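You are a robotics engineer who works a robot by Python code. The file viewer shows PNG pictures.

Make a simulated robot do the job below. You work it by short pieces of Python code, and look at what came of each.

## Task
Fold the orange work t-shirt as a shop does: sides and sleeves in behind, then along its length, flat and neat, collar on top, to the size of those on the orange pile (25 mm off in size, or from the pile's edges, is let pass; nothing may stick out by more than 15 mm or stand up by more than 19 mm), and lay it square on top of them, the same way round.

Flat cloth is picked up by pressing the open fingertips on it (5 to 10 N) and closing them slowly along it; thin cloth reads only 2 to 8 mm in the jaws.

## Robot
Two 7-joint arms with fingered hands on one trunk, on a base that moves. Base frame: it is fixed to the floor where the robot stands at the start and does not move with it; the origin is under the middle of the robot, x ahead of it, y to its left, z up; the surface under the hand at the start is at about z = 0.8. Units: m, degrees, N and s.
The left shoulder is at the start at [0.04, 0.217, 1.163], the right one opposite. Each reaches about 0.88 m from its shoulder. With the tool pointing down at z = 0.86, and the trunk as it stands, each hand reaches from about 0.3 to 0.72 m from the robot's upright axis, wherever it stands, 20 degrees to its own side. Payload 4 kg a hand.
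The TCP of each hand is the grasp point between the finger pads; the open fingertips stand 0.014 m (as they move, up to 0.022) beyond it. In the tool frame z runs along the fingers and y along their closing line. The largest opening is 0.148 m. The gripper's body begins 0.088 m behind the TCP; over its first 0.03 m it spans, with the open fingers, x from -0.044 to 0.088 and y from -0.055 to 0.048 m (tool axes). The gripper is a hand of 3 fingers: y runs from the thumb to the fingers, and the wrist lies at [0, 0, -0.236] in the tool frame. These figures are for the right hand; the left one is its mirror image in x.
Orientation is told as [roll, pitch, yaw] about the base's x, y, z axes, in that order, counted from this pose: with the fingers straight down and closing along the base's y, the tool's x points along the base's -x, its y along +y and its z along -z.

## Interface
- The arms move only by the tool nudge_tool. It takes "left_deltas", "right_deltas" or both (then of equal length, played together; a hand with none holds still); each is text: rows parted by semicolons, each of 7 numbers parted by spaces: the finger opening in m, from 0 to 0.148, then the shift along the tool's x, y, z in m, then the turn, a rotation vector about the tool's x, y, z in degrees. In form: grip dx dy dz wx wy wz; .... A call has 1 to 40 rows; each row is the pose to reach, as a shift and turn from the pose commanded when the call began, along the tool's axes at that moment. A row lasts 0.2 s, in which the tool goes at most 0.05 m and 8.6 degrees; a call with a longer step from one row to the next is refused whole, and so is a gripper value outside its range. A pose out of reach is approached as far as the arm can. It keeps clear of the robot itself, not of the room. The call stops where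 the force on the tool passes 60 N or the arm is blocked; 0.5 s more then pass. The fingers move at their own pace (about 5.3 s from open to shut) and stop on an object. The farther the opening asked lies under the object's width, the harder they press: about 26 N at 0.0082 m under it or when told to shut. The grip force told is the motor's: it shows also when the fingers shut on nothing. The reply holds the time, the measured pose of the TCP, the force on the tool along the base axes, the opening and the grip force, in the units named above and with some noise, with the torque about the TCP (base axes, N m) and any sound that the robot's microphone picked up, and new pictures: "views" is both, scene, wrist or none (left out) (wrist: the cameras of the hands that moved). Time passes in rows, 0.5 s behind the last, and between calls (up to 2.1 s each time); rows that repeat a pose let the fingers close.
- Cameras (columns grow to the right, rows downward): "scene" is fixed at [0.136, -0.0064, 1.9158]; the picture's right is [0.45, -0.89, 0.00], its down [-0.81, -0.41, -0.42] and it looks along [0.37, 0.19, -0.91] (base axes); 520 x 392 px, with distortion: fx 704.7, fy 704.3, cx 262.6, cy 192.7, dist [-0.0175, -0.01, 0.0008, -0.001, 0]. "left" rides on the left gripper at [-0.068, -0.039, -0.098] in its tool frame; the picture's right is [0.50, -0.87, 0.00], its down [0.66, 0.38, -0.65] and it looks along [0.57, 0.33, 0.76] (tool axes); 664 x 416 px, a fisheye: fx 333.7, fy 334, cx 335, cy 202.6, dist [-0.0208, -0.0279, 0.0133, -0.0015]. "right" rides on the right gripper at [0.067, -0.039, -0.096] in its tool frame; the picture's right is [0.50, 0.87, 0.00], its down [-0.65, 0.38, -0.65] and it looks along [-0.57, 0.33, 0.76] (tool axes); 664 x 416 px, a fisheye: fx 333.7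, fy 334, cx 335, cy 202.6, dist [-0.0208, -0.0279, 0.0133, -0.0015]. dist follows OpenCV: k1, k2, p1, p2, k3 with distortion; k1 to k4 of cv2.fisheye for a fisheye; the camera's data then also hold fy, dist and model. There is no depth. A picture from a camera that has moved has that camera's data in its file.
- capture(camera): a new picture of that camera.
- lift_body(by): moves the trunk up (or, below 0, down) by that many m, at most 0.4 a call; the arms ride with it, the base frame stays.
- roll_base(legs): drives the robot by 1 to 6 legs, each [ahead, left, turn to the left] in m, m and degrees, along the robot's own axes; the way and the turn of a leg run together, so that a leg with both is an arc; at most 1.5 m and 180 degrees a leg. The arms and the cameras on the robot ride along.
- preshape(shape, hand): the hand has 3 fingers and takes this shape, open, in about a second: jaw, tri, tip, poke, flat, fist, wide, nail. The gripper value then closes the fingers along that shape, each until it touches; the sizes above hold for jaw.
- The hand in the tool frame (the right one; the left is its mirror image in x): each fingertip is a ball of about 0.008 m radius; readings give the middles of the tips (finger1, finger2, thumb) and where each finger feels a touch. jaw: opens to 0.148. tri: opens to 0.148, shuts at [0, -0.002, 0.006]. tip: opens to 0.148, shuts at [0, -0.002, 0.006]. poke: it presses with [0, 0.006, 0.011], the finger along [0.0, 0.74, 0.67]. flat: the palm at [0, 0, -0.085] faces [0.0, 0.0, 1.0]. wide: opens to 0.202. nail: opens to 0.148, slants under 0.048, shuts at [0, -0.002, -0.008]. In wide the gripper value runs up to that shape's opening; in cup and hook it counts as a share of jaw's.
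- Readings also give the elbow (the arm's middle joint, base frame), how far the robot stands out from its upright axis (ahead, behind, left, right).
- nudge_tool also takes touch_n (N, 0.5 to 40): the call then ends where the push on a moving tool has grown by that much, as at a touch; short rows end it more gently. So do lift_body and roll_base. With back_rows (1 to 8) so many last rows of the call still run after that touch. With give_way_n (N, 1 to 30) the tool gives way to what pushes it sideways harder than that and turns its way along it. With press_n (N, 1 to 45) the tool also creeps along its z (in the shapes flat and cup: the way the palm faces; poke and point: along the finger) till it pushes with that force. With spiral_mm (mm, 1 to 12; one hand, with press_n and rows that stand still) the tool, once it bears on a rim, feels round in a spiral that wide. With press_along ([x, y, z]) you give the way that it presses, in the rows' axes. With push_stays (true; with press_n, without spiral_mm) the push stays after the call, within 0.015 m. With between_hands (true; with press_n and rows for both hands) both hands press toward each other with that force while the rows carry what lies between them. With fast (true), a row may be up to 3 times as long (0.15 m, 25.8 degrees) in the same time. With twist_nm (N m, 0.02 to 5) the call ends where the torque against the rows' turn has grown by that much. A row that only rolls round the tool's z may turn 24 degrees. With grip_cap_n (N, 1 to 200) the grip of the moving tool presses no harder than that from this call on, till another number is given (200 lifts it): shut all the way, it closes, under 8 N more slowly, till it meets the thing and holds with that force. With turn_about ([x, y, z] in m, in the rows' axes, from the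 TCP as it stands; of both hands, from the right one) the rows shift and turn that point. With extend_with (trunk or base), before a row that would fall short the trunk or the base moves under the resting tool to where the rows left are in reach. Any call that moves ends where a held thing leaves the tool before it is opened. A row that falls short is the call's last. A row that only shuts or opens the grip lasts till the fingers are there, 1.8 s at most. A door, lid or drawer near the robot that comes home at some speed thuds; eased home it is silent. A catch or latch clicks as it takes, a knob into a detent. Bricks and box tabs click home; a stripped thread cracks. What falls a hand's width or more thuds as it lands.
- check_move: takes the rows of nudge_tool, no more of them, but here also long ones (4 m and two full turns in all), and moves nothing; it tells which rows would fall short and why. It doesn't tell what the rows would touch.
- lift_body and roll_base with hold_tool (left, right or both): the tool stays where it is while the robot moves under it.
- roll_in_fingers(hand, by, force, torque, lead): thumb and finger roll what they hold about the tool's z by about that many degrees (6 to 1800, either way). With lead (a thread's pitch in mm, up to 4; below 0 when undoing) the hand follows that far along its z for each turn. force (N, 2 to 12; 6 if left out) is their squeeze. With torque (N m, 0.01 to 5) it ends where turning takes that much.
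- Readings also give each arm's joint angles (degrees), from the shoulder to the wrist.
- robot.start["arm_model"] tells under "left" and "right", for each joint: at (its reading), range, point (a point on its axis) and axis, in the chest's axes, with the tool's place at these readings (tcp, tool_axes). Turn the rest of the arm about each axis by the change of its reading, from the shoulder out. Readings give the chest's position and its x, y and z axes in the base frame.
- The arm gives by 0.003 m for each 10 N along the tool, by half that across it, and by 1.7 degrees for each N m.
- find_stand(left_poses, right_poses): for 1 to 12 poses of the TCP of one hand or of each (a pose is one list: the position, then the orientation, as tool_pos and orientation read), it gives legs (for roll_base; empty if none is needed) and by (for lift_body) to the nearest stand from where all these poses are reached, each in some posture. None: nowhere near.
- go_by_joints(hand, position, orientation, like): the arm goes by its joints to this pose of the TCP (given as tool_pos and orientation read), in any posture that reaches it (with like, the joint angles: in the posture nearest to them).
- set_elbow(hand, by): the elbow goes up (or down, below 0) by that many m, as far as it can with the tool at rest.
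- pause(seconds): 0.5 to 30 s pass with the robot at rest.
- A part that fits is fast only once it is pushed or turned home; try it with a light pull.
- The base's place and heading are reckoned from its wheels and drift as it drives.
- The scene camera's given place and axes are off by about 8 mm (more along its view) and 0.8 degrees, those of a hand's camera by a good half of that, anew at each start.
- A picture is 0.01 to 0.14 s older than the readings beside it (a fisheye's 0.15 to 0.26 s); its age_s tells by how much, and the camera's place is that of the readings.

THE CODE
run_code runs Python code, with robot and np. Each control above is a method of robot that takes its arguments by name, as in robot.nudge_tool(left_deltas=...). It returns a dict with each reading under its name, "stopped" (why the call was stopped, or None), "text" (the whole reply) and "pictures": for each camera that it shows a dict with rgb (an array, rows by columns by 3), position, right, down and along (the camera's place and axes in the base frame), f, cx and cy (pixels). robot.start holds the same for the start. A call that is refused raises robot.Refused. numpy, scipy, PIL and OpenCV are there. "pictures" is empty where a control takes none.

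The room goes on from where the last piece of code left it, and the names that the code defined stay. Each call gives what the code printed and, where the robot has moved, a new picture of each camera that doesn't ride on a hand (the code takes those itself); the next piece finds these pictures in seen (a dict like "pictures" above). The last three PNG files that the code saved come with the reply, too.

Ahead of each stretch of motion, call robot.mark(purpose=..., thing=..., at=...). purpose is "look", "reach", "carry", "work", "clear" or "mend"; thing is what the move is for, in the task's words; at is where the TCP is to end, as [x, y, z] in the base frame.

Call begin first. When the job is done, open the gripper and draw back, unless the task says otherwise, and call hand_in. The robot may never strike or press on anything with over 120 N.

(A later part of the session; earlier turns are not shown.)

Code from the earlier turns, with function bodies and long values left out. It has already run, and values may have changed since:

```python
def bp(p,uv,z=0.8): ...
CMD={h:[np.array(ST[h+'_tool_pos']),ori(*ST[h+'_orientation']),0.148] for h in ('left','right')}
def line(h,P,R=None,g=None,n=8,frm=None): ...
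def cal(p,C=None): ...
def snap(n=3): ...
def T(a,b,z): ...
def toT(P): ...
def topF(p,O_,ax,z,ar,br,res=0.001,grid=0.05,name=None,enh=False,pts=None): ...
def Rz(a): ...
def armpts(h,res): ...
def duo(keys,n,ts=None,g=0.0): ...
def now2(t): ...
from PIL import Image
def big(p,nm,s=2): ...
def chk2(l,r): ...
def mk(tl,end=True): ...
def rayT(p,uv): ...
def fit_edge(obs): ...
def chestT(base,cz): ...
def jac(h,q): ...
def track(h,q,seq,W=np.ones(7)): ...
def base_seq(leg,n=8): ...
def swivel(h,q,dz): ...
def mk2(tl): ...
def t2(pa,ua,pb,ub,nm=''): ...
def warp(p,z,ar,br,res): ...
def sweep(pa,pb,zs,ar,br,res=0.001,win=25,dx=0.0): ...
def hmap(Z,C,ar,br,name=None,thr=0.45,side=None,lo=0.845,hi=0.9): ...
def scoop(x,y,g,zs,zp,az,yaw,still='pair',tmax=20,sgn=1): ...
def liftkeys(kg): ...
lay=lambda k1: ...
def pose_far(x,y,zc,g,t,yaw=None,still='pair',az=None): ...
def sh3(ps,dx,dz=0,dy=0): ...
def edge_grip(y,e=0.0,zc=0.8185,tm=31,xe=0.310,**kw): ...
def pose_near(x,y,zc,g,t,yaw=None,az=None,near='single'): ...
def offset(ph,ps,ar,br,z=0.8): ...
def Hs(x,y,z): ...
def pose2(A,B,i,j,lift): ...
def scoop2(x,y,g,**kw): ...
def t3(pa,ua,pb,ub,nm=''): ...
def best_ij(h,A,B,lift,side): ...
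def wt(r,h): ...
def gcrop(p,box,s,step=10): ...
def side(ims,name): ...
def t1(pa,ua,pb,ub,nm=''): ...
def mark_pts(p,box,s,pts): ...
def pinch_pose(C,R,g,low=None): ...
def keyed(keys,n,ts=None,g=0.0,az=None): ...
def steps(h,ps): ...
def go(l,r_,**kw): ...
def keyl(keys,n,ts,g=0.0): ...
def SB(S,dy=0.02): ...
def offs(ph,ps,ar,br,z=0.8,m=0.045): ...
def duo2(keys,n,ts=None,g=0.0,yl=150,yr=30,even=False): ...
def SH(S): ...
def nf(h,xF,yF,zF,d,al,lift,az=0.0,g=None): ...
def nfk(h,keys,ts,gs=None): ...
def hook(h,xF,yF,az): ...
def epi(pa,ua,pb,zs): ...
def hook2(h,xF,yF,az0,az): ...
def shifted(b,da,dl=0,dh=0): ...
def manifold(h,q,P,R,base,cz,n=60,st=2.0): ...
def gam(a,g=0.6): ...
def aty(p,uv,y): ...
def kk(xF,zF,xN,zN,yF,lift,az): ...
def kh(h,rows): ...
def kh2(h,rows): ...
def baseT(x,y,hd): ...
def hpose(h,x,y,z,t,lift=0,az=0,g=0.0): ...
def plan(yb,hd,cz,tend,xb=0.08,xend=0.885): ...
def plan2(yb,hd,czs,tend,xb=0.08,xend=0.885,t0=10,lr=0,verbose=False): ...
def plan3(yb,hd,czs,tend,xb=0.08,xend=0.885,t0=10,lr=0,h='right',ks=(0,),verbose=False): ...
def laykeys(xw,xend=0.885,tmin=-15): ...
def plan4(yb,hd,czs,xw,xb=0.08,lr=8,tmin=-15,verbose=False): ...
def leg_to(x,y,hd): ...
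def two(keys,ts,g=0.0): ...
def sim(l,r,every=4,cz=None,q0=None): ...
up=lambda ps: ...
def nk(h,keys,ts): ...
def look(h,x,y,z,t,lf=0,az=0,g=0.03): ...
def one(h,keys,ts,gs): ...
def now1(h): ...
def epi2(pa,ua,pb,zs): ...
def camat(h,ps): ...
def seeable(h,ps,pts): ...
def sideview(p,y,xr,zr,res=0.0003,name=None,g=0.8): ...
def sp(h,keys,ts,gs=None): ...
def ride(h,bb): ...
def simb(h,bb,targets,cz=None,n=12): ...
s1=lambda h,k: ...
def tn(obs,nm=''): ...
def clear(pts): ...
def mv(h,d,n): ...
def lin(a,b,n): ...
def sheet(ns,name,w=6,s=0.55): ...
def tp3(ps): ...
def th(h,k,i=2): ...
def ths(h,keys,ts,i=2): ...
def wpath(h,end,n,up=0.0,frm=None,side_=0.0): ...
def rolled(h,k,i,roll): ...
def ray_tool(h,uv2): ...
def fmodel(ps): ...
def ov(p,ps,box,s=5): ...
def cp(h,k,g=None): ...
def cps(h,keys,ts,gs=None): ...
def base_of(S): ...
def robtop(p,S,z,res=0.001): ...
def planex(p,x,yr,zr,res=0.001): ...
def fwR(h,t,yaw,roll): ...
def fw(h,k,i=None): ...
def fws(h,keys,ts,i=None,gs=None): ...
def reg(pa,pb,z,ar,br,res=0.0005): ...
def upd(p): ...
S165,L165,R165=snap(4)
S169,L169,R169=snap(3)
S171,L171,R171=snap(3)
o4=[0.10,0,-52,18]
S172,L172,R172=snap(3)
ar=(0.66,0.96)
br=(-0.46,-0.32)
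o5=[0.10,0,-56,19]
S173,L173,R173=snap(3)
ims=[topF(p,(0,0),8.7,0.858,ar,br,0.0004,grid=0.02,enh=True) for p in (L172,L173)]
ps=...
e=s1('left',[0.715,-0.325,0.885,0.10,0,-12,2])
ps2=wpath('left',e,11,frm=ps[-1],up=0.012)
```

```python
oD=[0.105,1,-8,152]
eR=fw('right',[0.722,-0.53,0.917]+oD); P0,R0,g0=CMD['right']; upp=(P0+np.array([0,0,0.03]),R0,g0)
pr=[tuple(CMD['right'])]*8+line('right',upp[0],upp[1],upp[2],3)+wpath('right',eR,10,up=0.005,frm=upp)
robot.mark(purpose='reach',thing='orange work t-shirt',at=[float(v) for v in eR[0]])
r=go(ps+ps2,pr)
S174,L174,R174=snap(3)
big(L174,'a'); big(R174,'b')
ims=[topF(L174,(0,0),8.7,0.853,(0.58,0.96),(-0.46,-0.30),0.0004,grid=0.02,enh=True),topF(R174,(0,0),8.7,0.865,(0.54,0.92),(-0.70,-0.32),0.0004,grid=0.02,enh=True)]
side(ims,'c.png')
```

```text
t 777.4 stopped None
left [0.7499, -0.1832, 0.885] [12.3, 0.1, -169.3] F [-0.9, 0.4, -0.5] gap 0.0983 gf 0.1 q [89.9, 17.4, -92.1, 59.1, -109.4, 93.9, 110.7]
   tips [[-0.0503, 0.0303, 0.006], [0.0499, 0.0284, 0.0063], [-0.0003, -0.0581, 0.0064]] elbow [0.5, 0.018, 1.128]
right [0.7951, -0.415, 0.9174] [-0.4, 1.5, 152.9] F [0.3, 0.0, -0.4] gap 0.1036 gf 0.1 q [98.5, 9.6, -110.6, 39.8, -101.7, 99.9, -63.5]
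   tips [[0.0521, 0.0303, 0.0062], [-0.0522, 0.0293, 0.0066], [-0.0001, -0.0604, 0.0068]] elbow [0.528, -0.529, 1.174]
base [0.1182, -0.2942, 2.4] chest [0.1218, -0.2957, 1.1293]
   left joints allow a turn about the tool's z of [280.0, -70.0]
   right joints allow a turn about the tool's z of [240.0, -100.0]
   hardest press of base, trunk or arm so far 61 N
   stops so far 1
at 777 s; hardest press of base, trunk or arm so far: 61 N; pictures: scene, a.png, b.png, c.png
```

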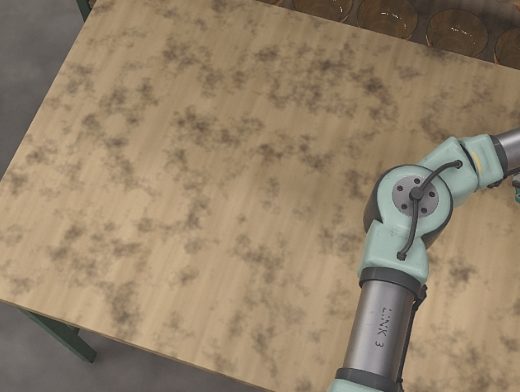

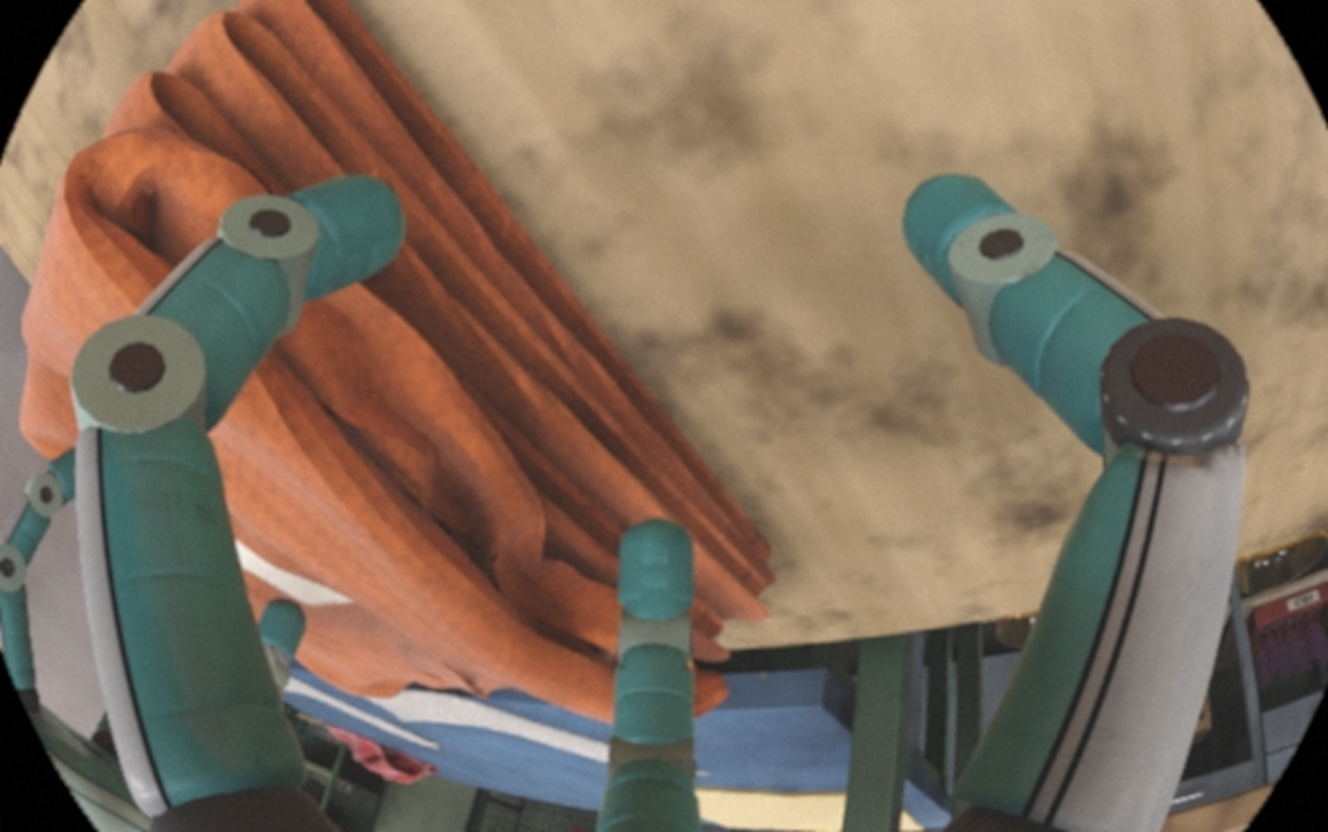

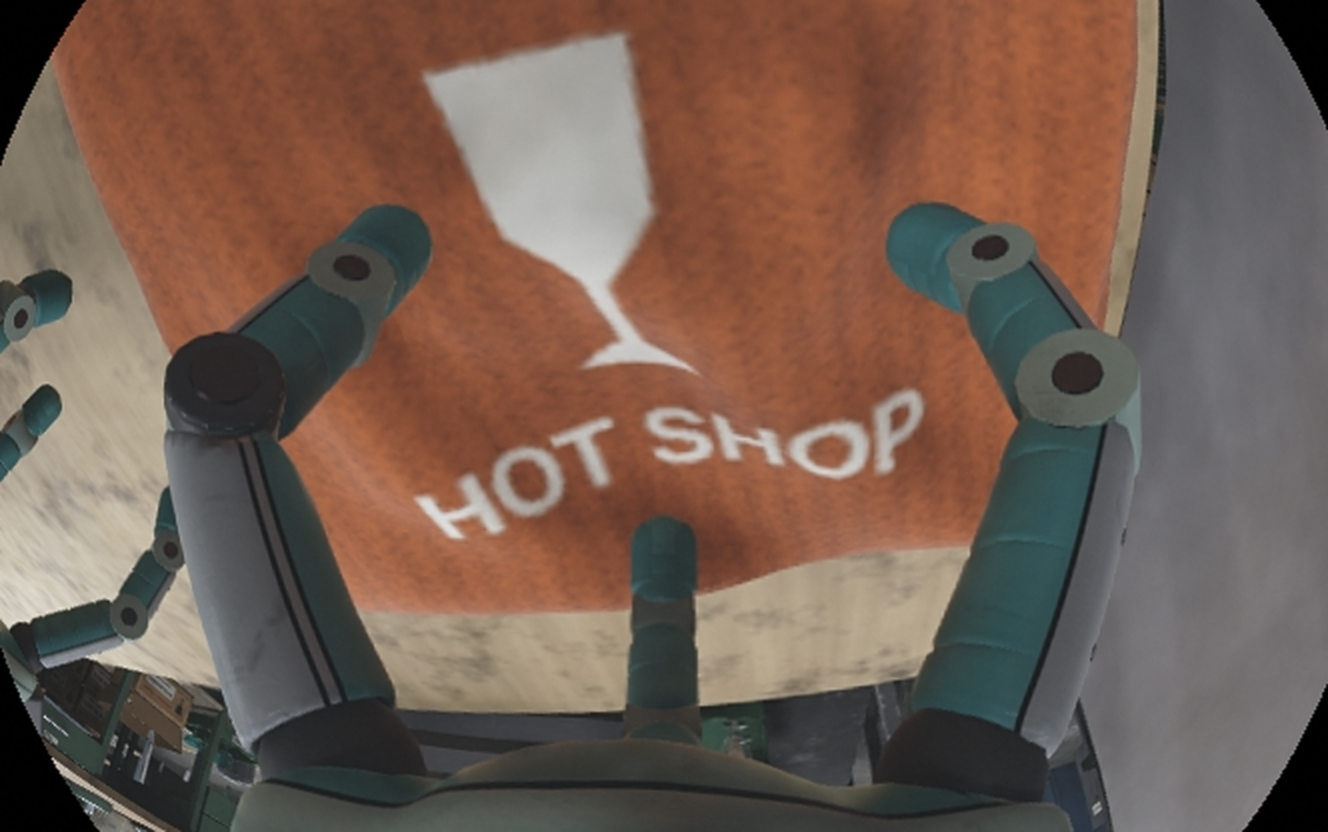

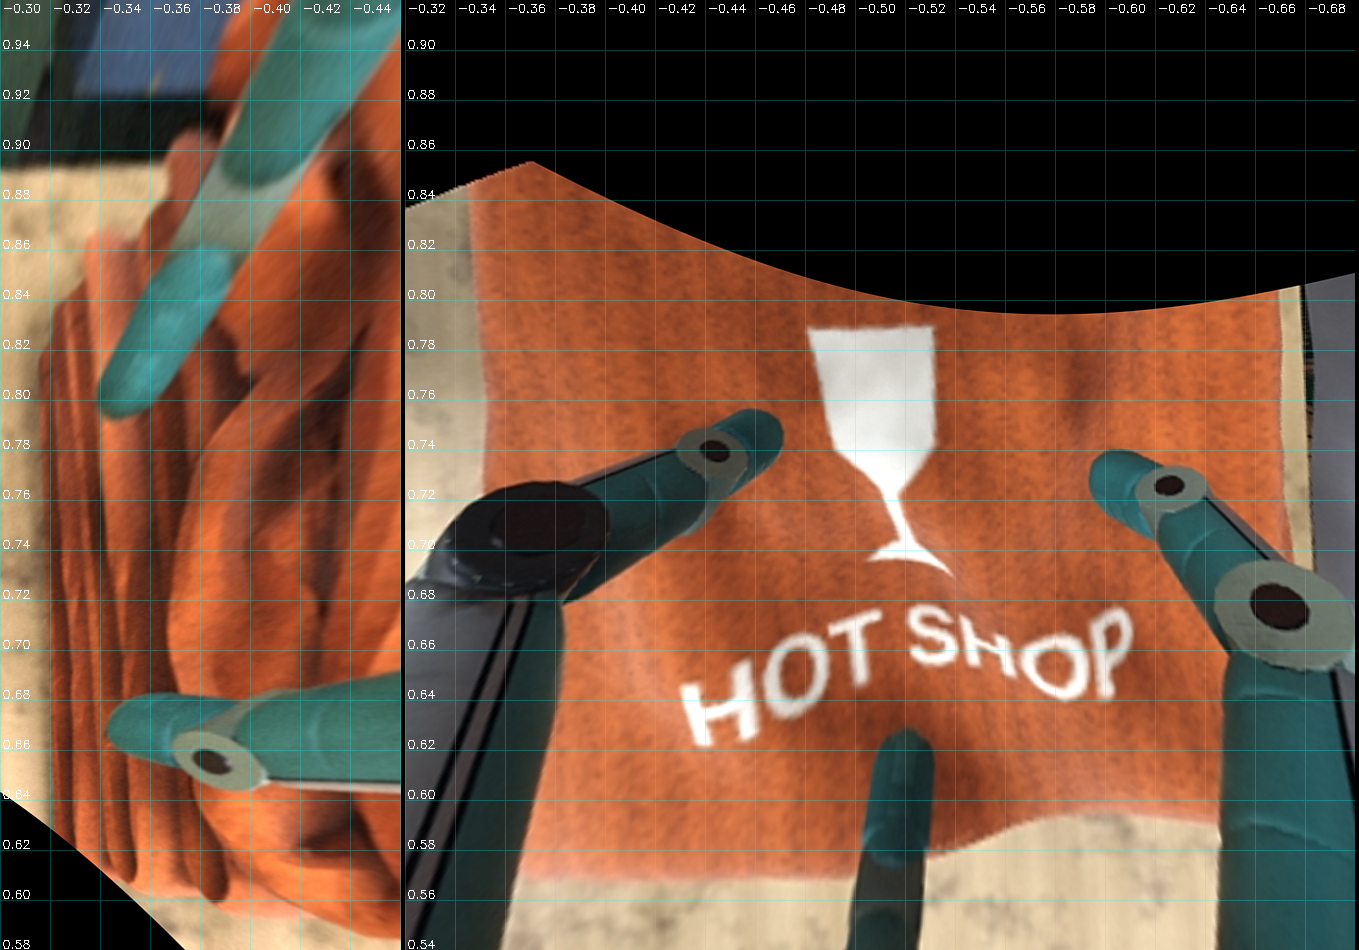

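```python
print(toT(np.array(cal(L174)['position'])).round(3))
sideview(L174,-0.368,(0.57,0.95),(0.79,0.93),0.0003,'a.png')
a=gcrop(L174,(0,0,240,260),4); Image.fromarray(a[::-1,::-1]).save('b.png')
a=gcrop(L174,(200,150,400,370),5); Image.fromarray(a[::-1,::-1]).save('c.png')
```

```text
[ 0.65  -0.238  0.963]
at 777 s; hardest press of base, trunk or arm so far: 61 N; pictures: a.png, b.png, c.png
```

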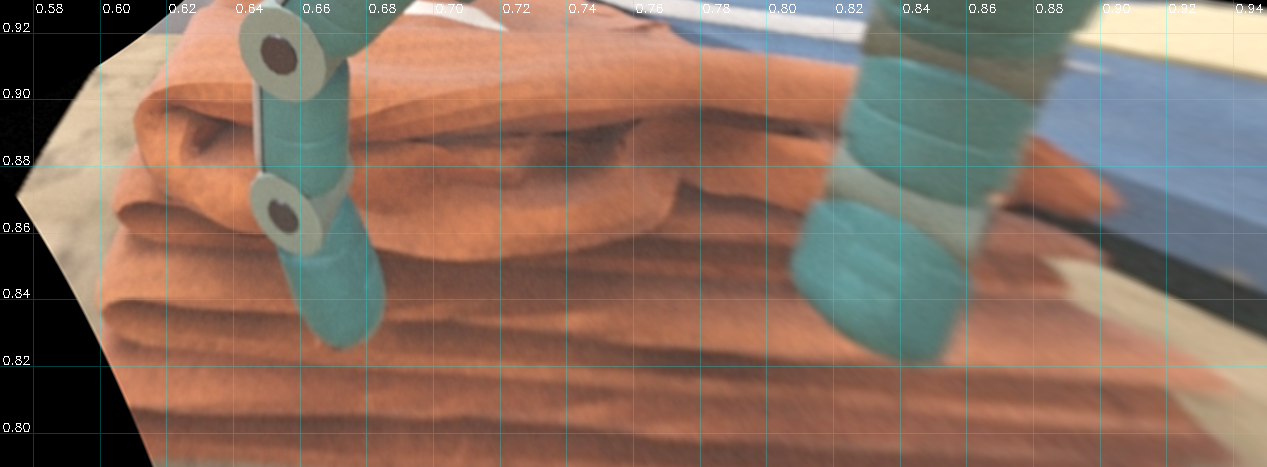

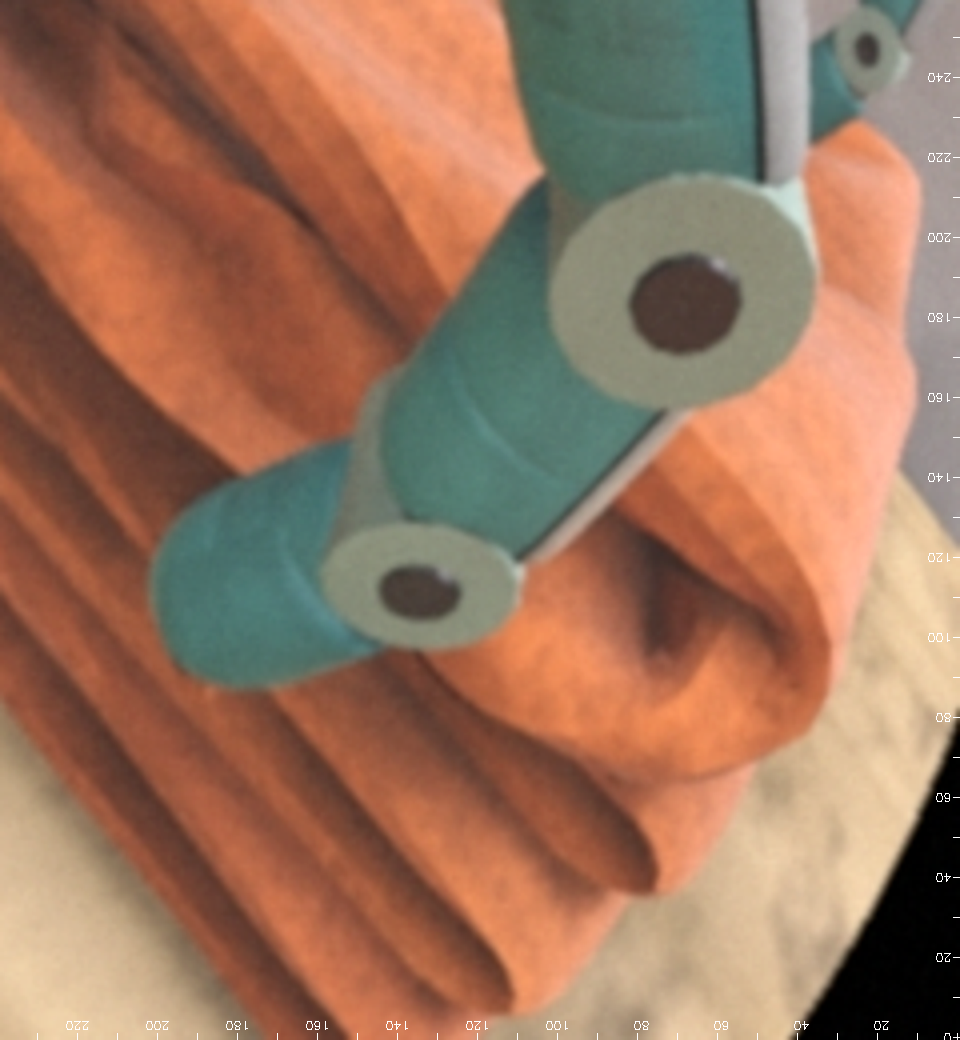

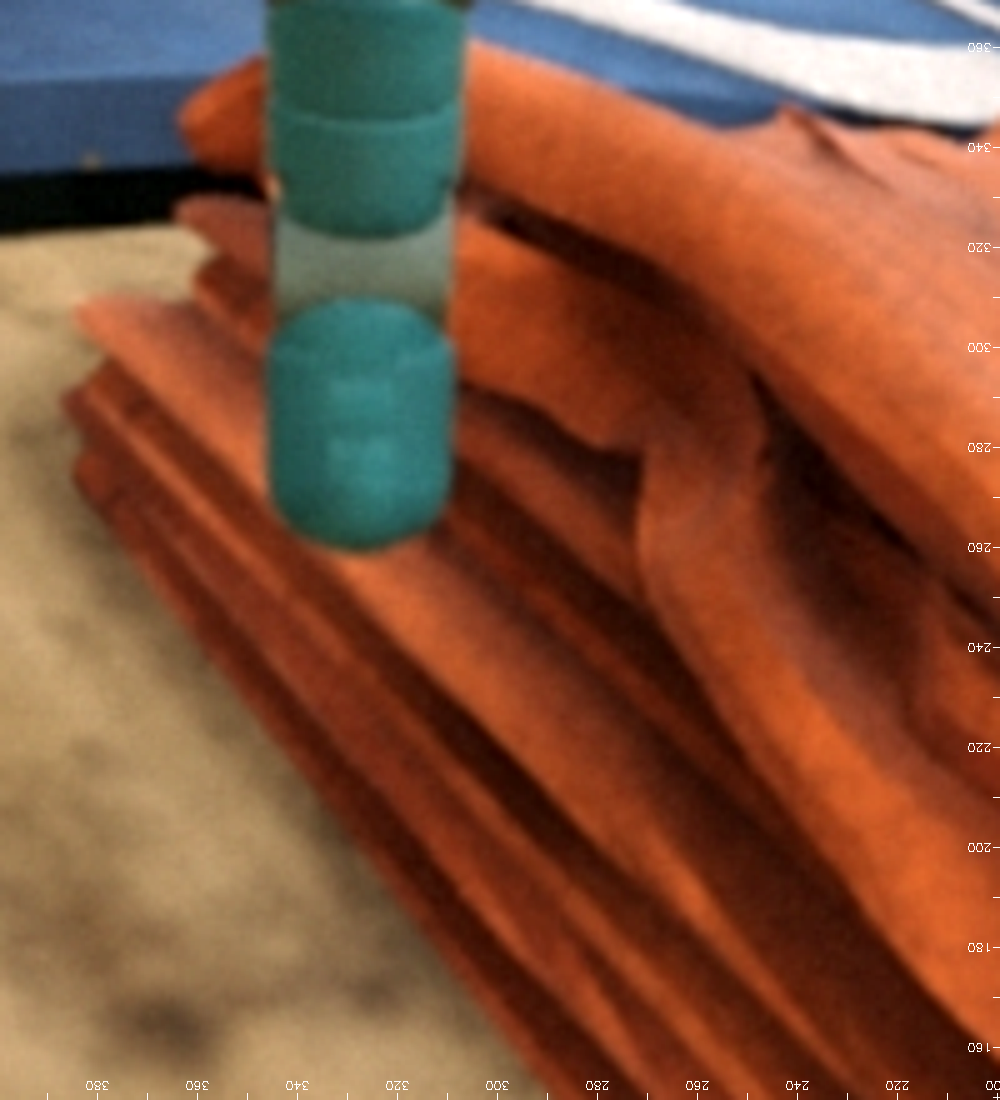

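```python
B=lambda p,uv,z: toT(bp(cal(p),np.array(uv,float),z)[0]).round(3).tolist()
print('top nose',B(L174,(77,37),0.845),'top shoulder',B(L174,(364,327),0.849),'top hem',B(L174,(360,312),0.840))
print('2nd nose',B(L174,(112,8),0.827),'2nd shoulder',B(L174,(384,307),0.831),'2nd hem',B(L174,(386,289),0.822))
print('bottom',B(L174,(385,276),0.809), B(L174,(180,2),0.802),B(L174,(292,150),0.802))
for z in (0.849,0.831,0.813):
    pass
ims=[topF(L174,(0,0),8.7,z,(0.57,0.95),(-0.43,-0.32),0.0004,grid=0.02,enh=True) for z in (0.849,0.831,0.811)]
side(ims,'a.png')
ims=[topF(L165,(0,0),8.7,z,(0.57,0.95),(-0.43,-0.32),0.0004,grid=0.02,enh=True) for z in (0.849,0.831,0.811)]
side(ims,'b.png')
```

```text
top nose [0.596, -0.396, 0.845] top shoulder [0.909, -0.373, 0.849] top hem [0.895, -0.372, 0.84]
2nd nose [0.597, -0.379, 0.827] 2nd shoulder [0.906, -0.354, 0.831] 2nd hem [0.889, -0.346, 0.822]
bottom [0.887, -0.348, 0.809] [0.621, -0.357, 0.802] [0.741, -0.354, 0.802]
at 777 s; hardest press of base, trunk or arm so far: 61 N; pictures: a.png, b.png
```

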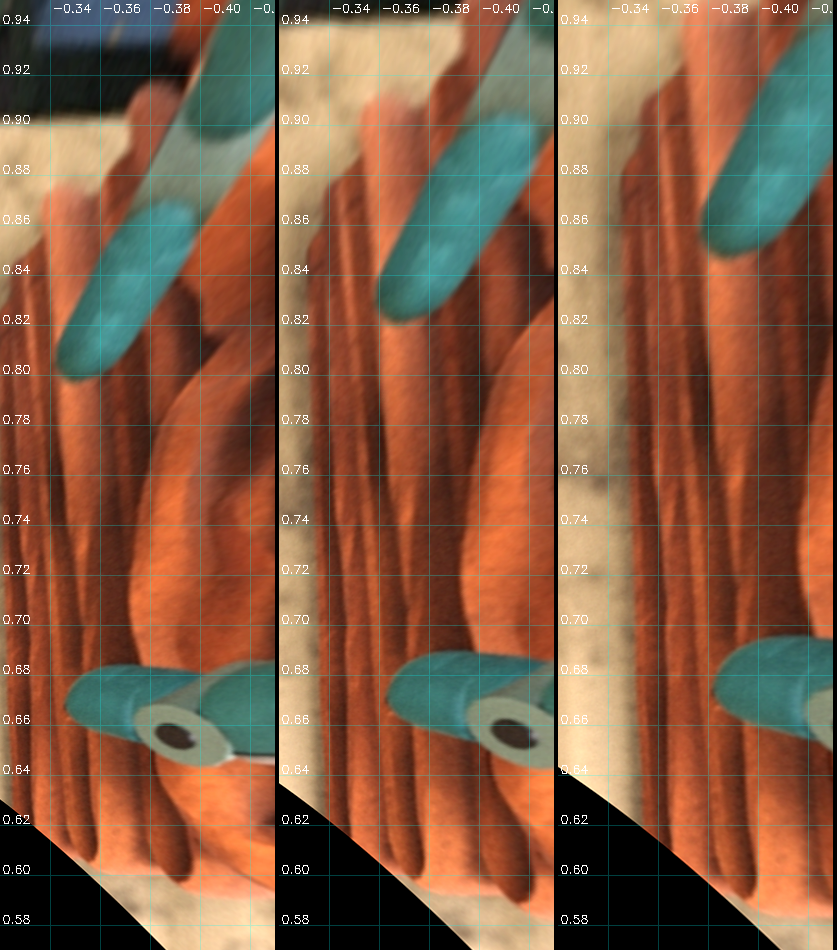

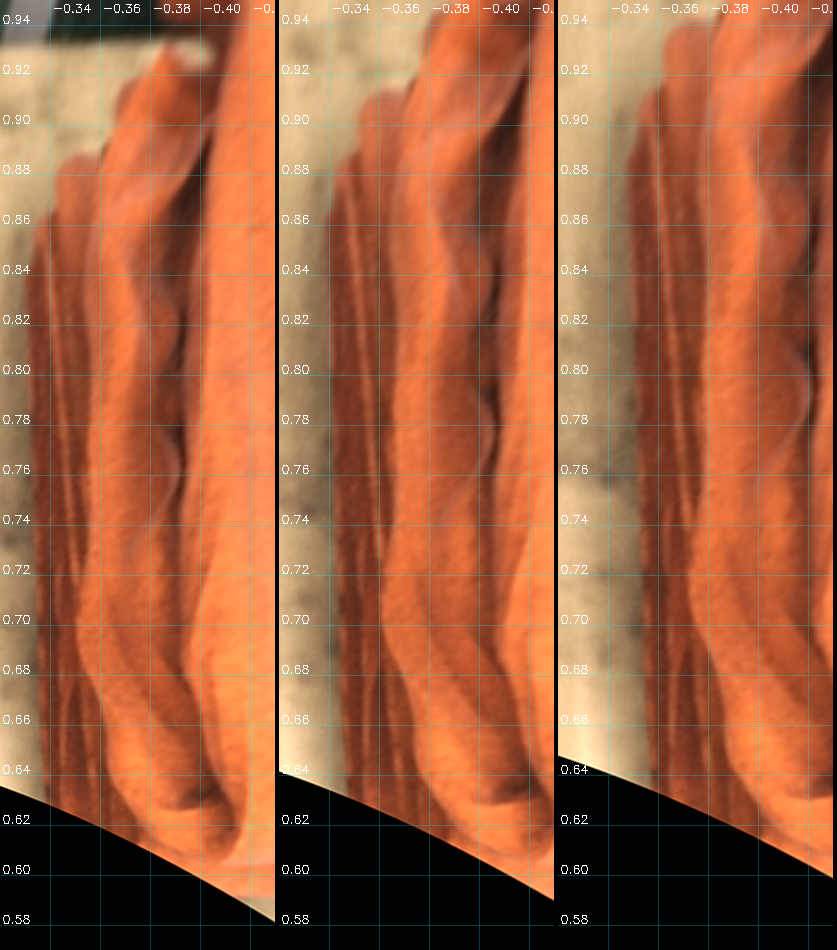

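```python
oB=[0.10,0,-9,1.5]
pl=sp('left',[[0.715,-0.325,0.885,0.10,0,-12,2],[0.715,-0.333,0.852,0.10,0,-10,2],[0.715,-0.344,0.837]+oB,[0.715,-0.344,0.837]+oB],[0,4,7,12])
pr=fws('right',[[0.722,-0.53,0.917]+oD,[0.722,-0.53,0.895]+oD,[0.722,-0.53,0.878]+oD,[0.722,-0.53,0.864]+oD],[0,4,8,12])
sim(pl,pr); print(tp3(pl[-1]).round(3))
robot.mark(purpose='work',thing='orange work t-shirt',at=[float(v) for v in pr[-1][0]])
r=go(pl,pr,touch_n=6)
print(tp3(CMD['left']).round(3)); print(tp3(CMD['right']).round(3))
S175,L175,R175=snap(3)
big(L175,'a'); big(R175,'b')
```

```text
left j4min 51.0 err 0.0 margin 34.0 j 2 clear 0.534 end [  86.   11.  -94.   51. -111.   92.  110.]
right j4min 37.0 err 0.0 margin 32.0 j 2 clear 0.216 end [  93.    9. -110.   37. -102.   96.  -63.]
[0.217, 0.216, 0.216]
[[ 0.765 -0.343  0.837]
 [ 0.665 -0.345  0.837]
 [ 0.713 -0.258  0.823]]
t 781.1 stopped stopped in row 12 (right hand): the force on the tool changed by as much as was asked; the commanded pose now lies on the row's line, as far along as the tool got
left [0.7532, -0.2023, 0.8382] [9.3, 0.1, -169.9] F [-0.6, 0.9, -0.8] gap 0.0983 gf 0.1 q [86.3, 12.1, -94.1, 53.1, -111.2, 91.5, 110.6]
   tips [[-0.0503, 0.0303, 0.006], [0.0499, 0.0284, 0.0063], [-0.0003, -0.0581, 0.0064]] elbow [0.506, -0.016, 1.104]
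right [0.7945, -0.4142, 0.8804] [-0.7, 1.0, 152.5] F [-1.0, -0.5, 2.8] gap 0.105 gf 0.0 q [94.9, 9.5, -110.0, 39.1, -101.7, 96.4, -61.8]
   tips [[0.0525, 0.0309, 0.0058], [-0.052, 0.0308, 0.006], [-0.0001, -0.0604, 0.0068]] elbow [0.53, -0.528, 1.151]
base [0.1182, -0.2942, 2.4] chest [0.1213, -0.2959, 1.1293]
   left joints allow a turn about the tool's z of [280.0, -70.0]
   right joints allow a turn about the tool's z of [240.0, -110.0]
   hardest press of base, trunk or arm so far 61 N
   stops so far 1
   stopped in row 12 (right hand) the force on the tool changed by as much as was asked; the commanded pose now lies on the row's line, as far along as the tool got
[[ 0.765 -0.342  0.837]
 [ 0.665 -0.345  0.837]
 [ 0.713 -0.258  0.823]]
[[ 0.747 -0.585  0.875]
 [ 0.663 -0.523  0.873]
 [ 0.759 -0.481  0.875]]
at 781 s; hardest press of base, trunk or arm so far: 61 N; pictures: scene, a.png, b.png
```

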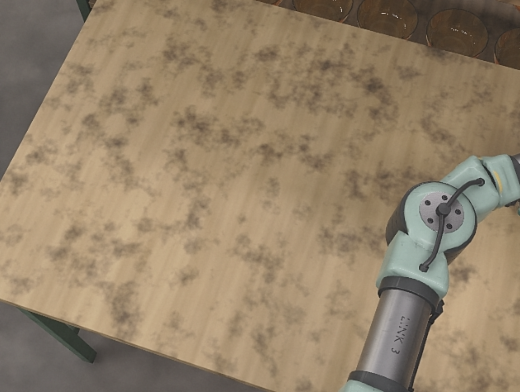

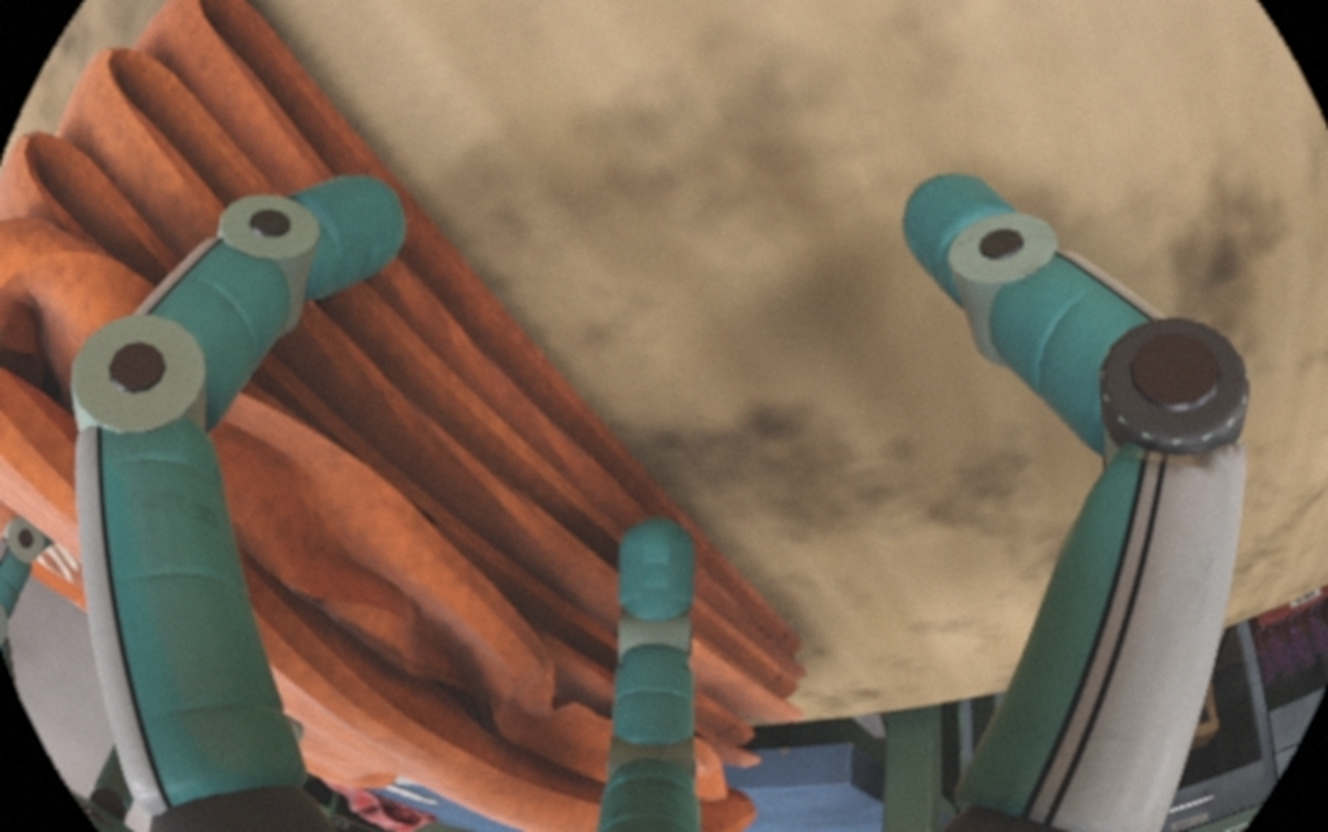

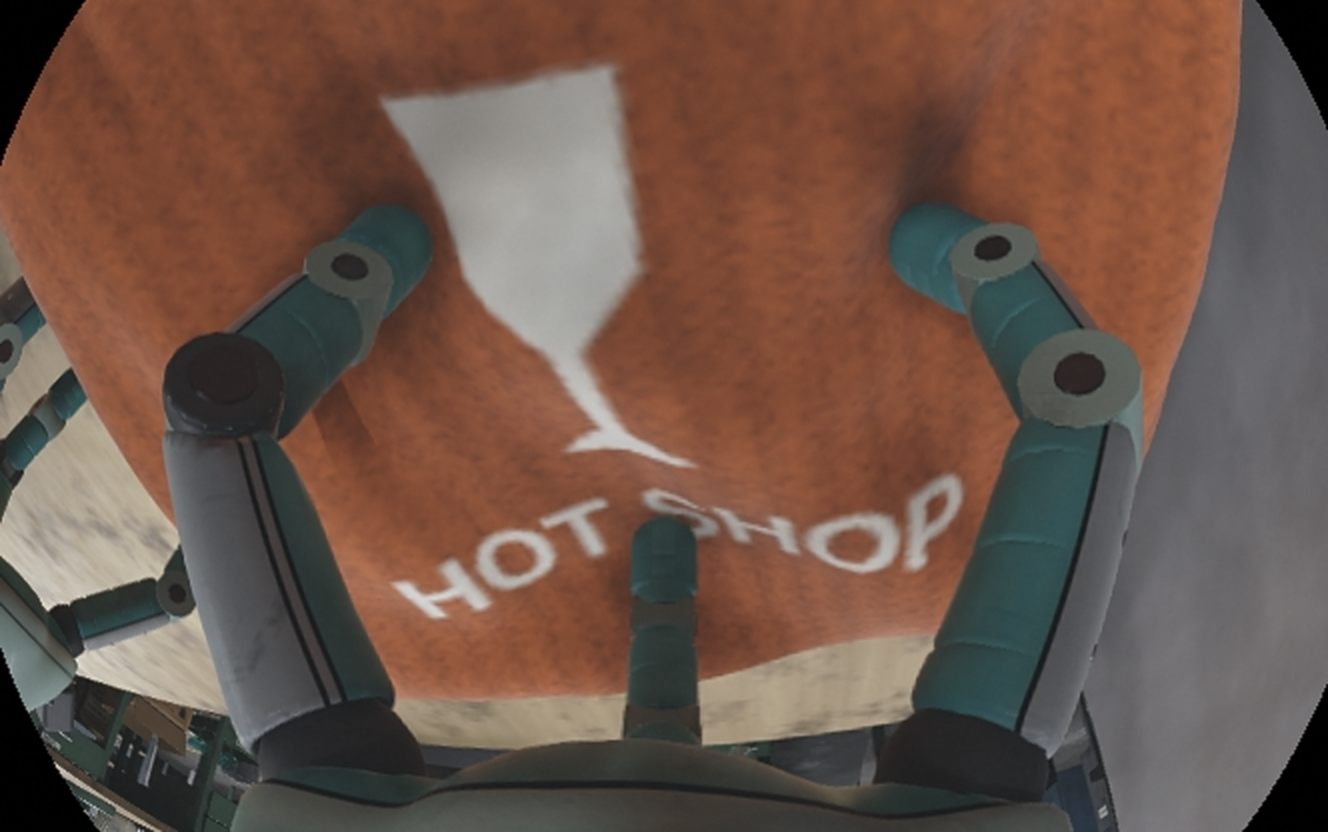

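```python
for nm,a,b in (('top nose',(153,73),(30,135)),('2nd nose',(222,14),(113,48)),('top sh',(728,656),(760,760)),('top hem',(722,626),(753,733)),('2nd sh',(769,614),(803,716)),('2nd hem',(774,578),(805,675)),('bot',(771,553),(802,642))):
    tn([(L174,a),(L175,b)],nm)
def slide(h,dx,dy,dth,n):
    P0,R0,g0=CMD[h]; return [(P0+T(dx,dy,0)*(k/n),Rz(dth*k/n)@R0,g0) for k in range(1,n+1)]
pr=[tuple(CMD['right'])]*2+slide('right',0.0,0.015,-1.0,6)
robot.mark(purpose='work',thing='orange work t-shirt',at=[float(v) for v in pr[-1][0]])
r=go(None,pr,press_n=7)
print(tp3(CMD['right']).round(3))
S176,L176,R176=snap(3)
big(L176,'a'); big(R176,'b')
```

```text
top nose [ 0.596 -0.392  0.848] 0.9
2nd nose [ 0.596 -0.378  0.827] 1.5
top sh [ 0.904 -0.369  0.852] 0.4
top hem [ 0.887 -0.366  0.845] 0.2
2nd sh [ 0.896 -0.349  0.836] 0.0
2nd hem [ 0.897 -0.349  0.817] 0.3
bot [ 0.903 -0.354  0.799] 0.6
t 783.5 stopped None
left [0.753, -0.2026, 0.8388] [9.2, 0.2, -169.9] F [-0.3, 0.9, -0.8] gap 0.0983 gf 0.0 q [86.3, 12.1, -94.1, 53.1, -111.2, 91.5, 110.6]
   tips [[-0.0503, 0.0303, 0.006], [0.0499, 0.0284, 0.0063], [-0.0003, -0.0581, 0.0064]] elbow [0.506, -0.016, 1.105]
right [0.7926, -0.4028, 0.8787] [-0.7, 1.3, 151.4] F [0.7, -5.3, 7.2] gap 0.1064 gf 0.1 q [94.7, 8.4, -109.9, 39.3, -102.0, 96.0, -59.1]
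   tips [[0.0544, 0.0303, 0.0055], [-0.0516, 0.0299, 0.0059], [-0.001, -0.0597, 0.0067]] elbow [0.53, -0.521, 1.15]
base [0.1182, -0.2942, 2.4] chest [0.1207, -0.2966, 1.1294]
   right joints allow a turn about the tool's z of [230.0, -110.0]
   hardest press of base, trunk or arm so far 61 N
   stops so far 1
[[ 0.746 -0.574  0.874]
 [ 0.663 -0.51   0.871]
 [ 0.759 -0.47   0.873]]
at 784 s; hardest press of base, trunk or arm so far: 61 N; pictures: scene, a.png, b.png
```

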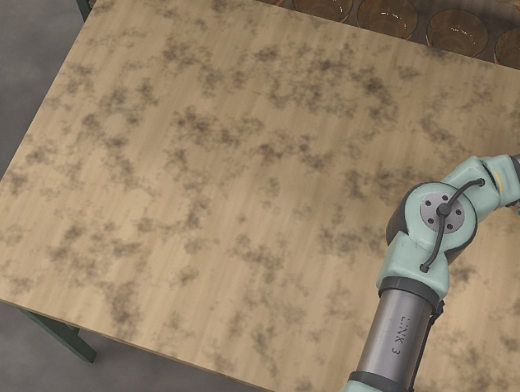

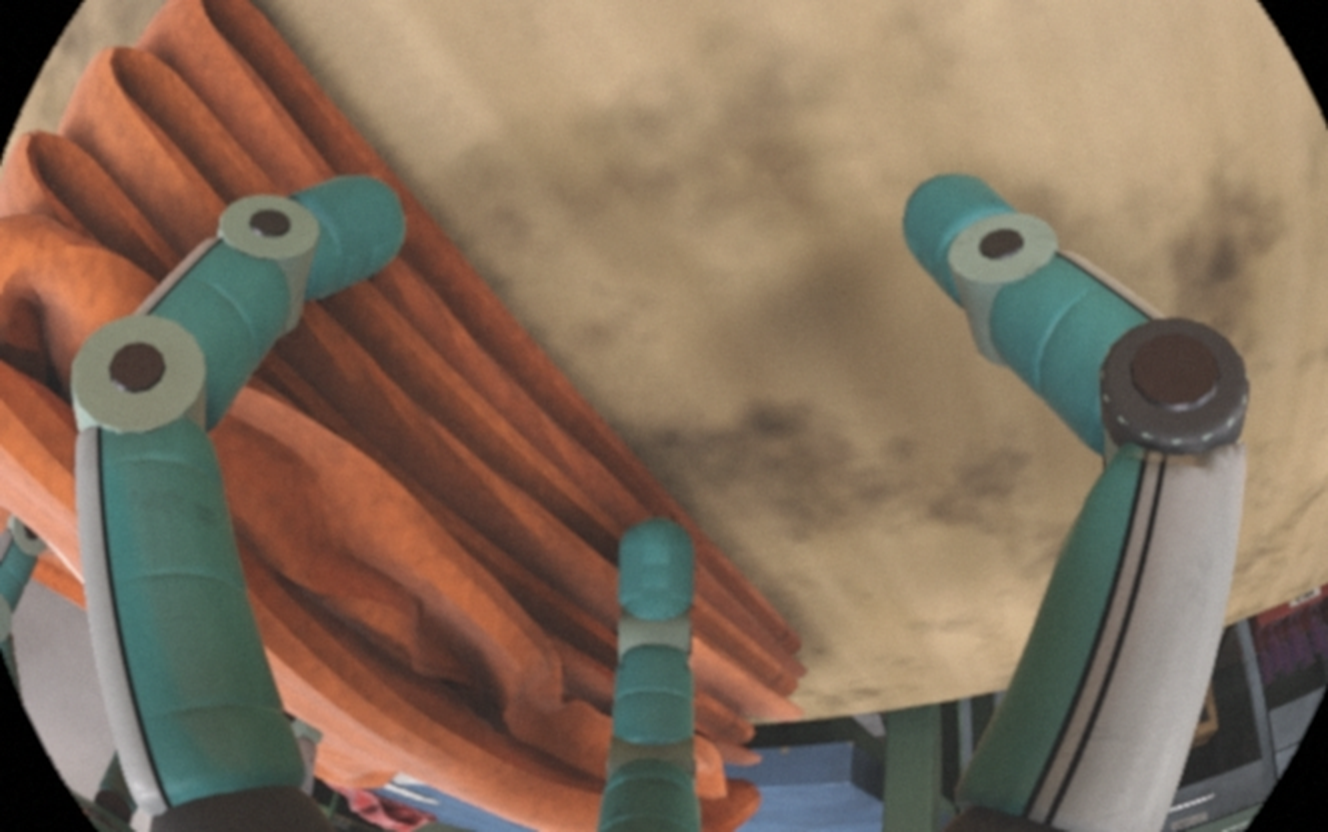

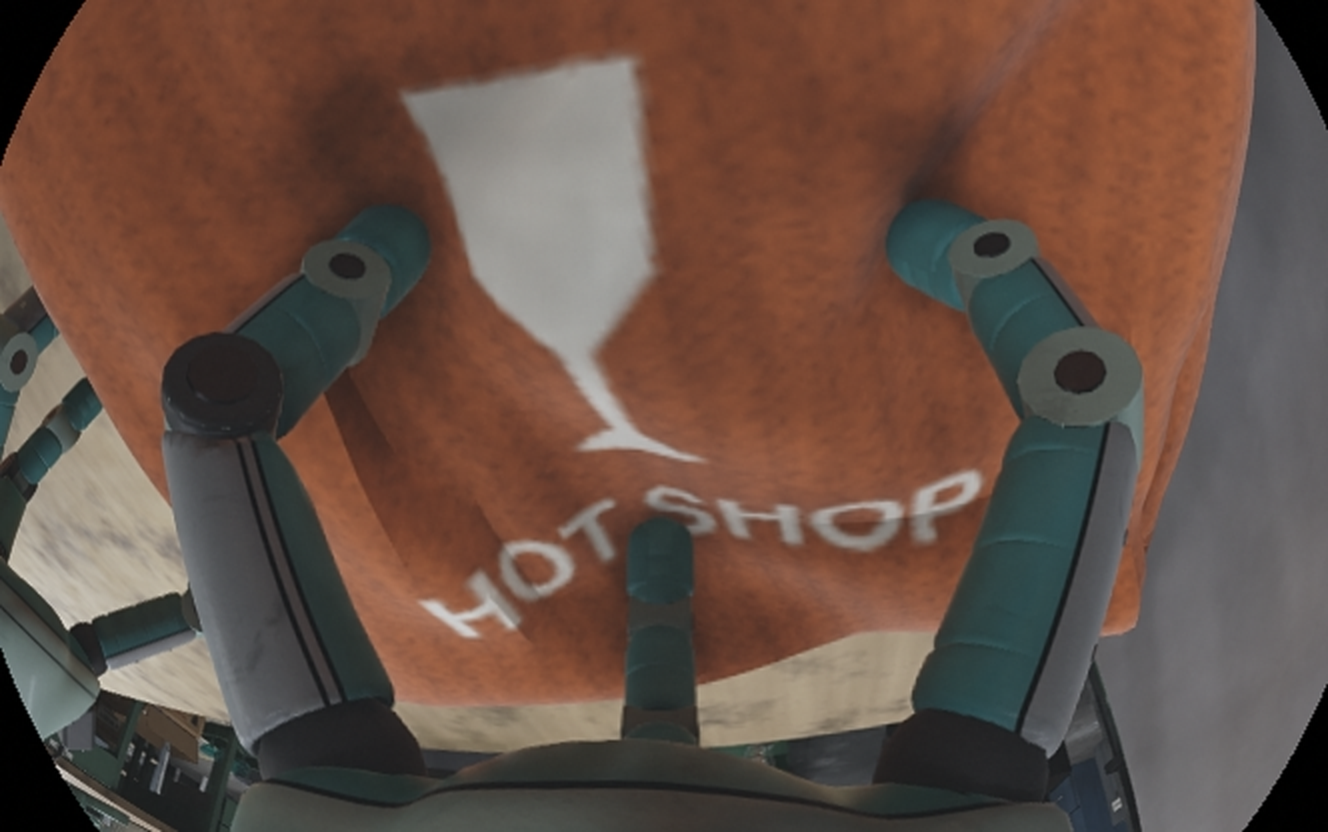

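```python
P0,R0,g0=CMD['right']; upp=(P0+T(0,-0.003,0.034),R0,g0)
oR=[0.125,20,-6,152]
e=fw('right',[0.72,-0.66,0.905]+oR,1)
pr=line('right',upp[0],upp[1],upp[2],3)+wpath('right',e,9,up=0.012,frm=upp); sim(None,pr,every=2); print(np.array([tp3(p).ravel() for p in pr[::2]]).round(3))
robot.mark(purpose='reach',thing='orange work t-shirt',at=[float(v) for v in e[0]])
r=go(None,pr,touch_n=12)
S177,L177,R177=snap(3)
big(R177,'a'); big(L177,'c')
ims=[topF(p,(0,0),8.7,0.86,(0.56,0.92),(-0.71,-0.53),0.0004,grid=0.02,enh=True) for p in (R169,R177)]
side(ims,'b.png'); print(toT(np.array(cal(R177)['position'])).round(3))
```

```text
right j4min 37.0 err 0.0 margin 31.0 j 2 clear 0.127 end [  97.   21. -106.   37. -104.   80.  -69.]
[0.22, 0.219, 0.202, 0.179, 0.153, 0.133]
[[ 0.746 -0.575  0.883  0.663 -0.511  0.881  0.759 -0.471  0.883]
 [ 0.746 -0.577  0.908  0.663 -0.513  0.905  0.759 -0.473  0.907]
 [ 0.759 -0.604  0.918  0.672 -0.539  0.91   0.772 -0.496  0.918]
 [ 0.777 -0.643  0.931  0.687 -0.577  0.914  0.788 -0.531  0.93 ]
 [ 0.795 -0.683  0.938  0.703 -0.617  0.913  0.805 -0.567  0.938]
 [ 0.81  -0.717  0.941  0.716 -0.649  0.907  0.819 -0.597  0.94 ]]
t 792.9 stopped None
left [0.7534, -0.2025, 0.8385] [9.2, 0.1, -169.9] F [-0.4, 0.6, -0.8] gap 0.0983 gf 0.0 q [86.3, 12.2, -94.1, 53.4, -111.3, 91.5, 110.8]
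   tips [[-0.0503, 0.0303, 0.006], [0.0499, 0.0284, 0.0063], [-0.0003, -0.0581, 0.0064]] elbow [0.506, -0.015, 1.105]
right [0.8756, -0.5357, 0.9304] [-9.4, 17.0, 153.6] F [-0.1, -1.6, 0.9] gap 0.1252 gf 0.0 q [97.2, 21.0, -106.5, 38.4, -103.4, 80.2, -68.1]
   tips [[0.0612, 0.0358, 0.0072], [-0.0612, 0.0349, 0.0055], [0.0001, -0.0699, 0.0062]] elbow [0.518, -0.6, 1.166]
base [0.1182, -0.2942, 2.4] chest [0.1217, -0.2965, 1.1293]
   right joints allow a turn about the tool's z of [240.0, -100.0]
   hardest press of base, trunk or arm so far 61 N
   stops so far 1
[ 0.832 -0.668  1.058]
at 793 s; hardest press of base, trunk or arm so far: 61 N; pictures: scene, a.png, c.png, b.png
```

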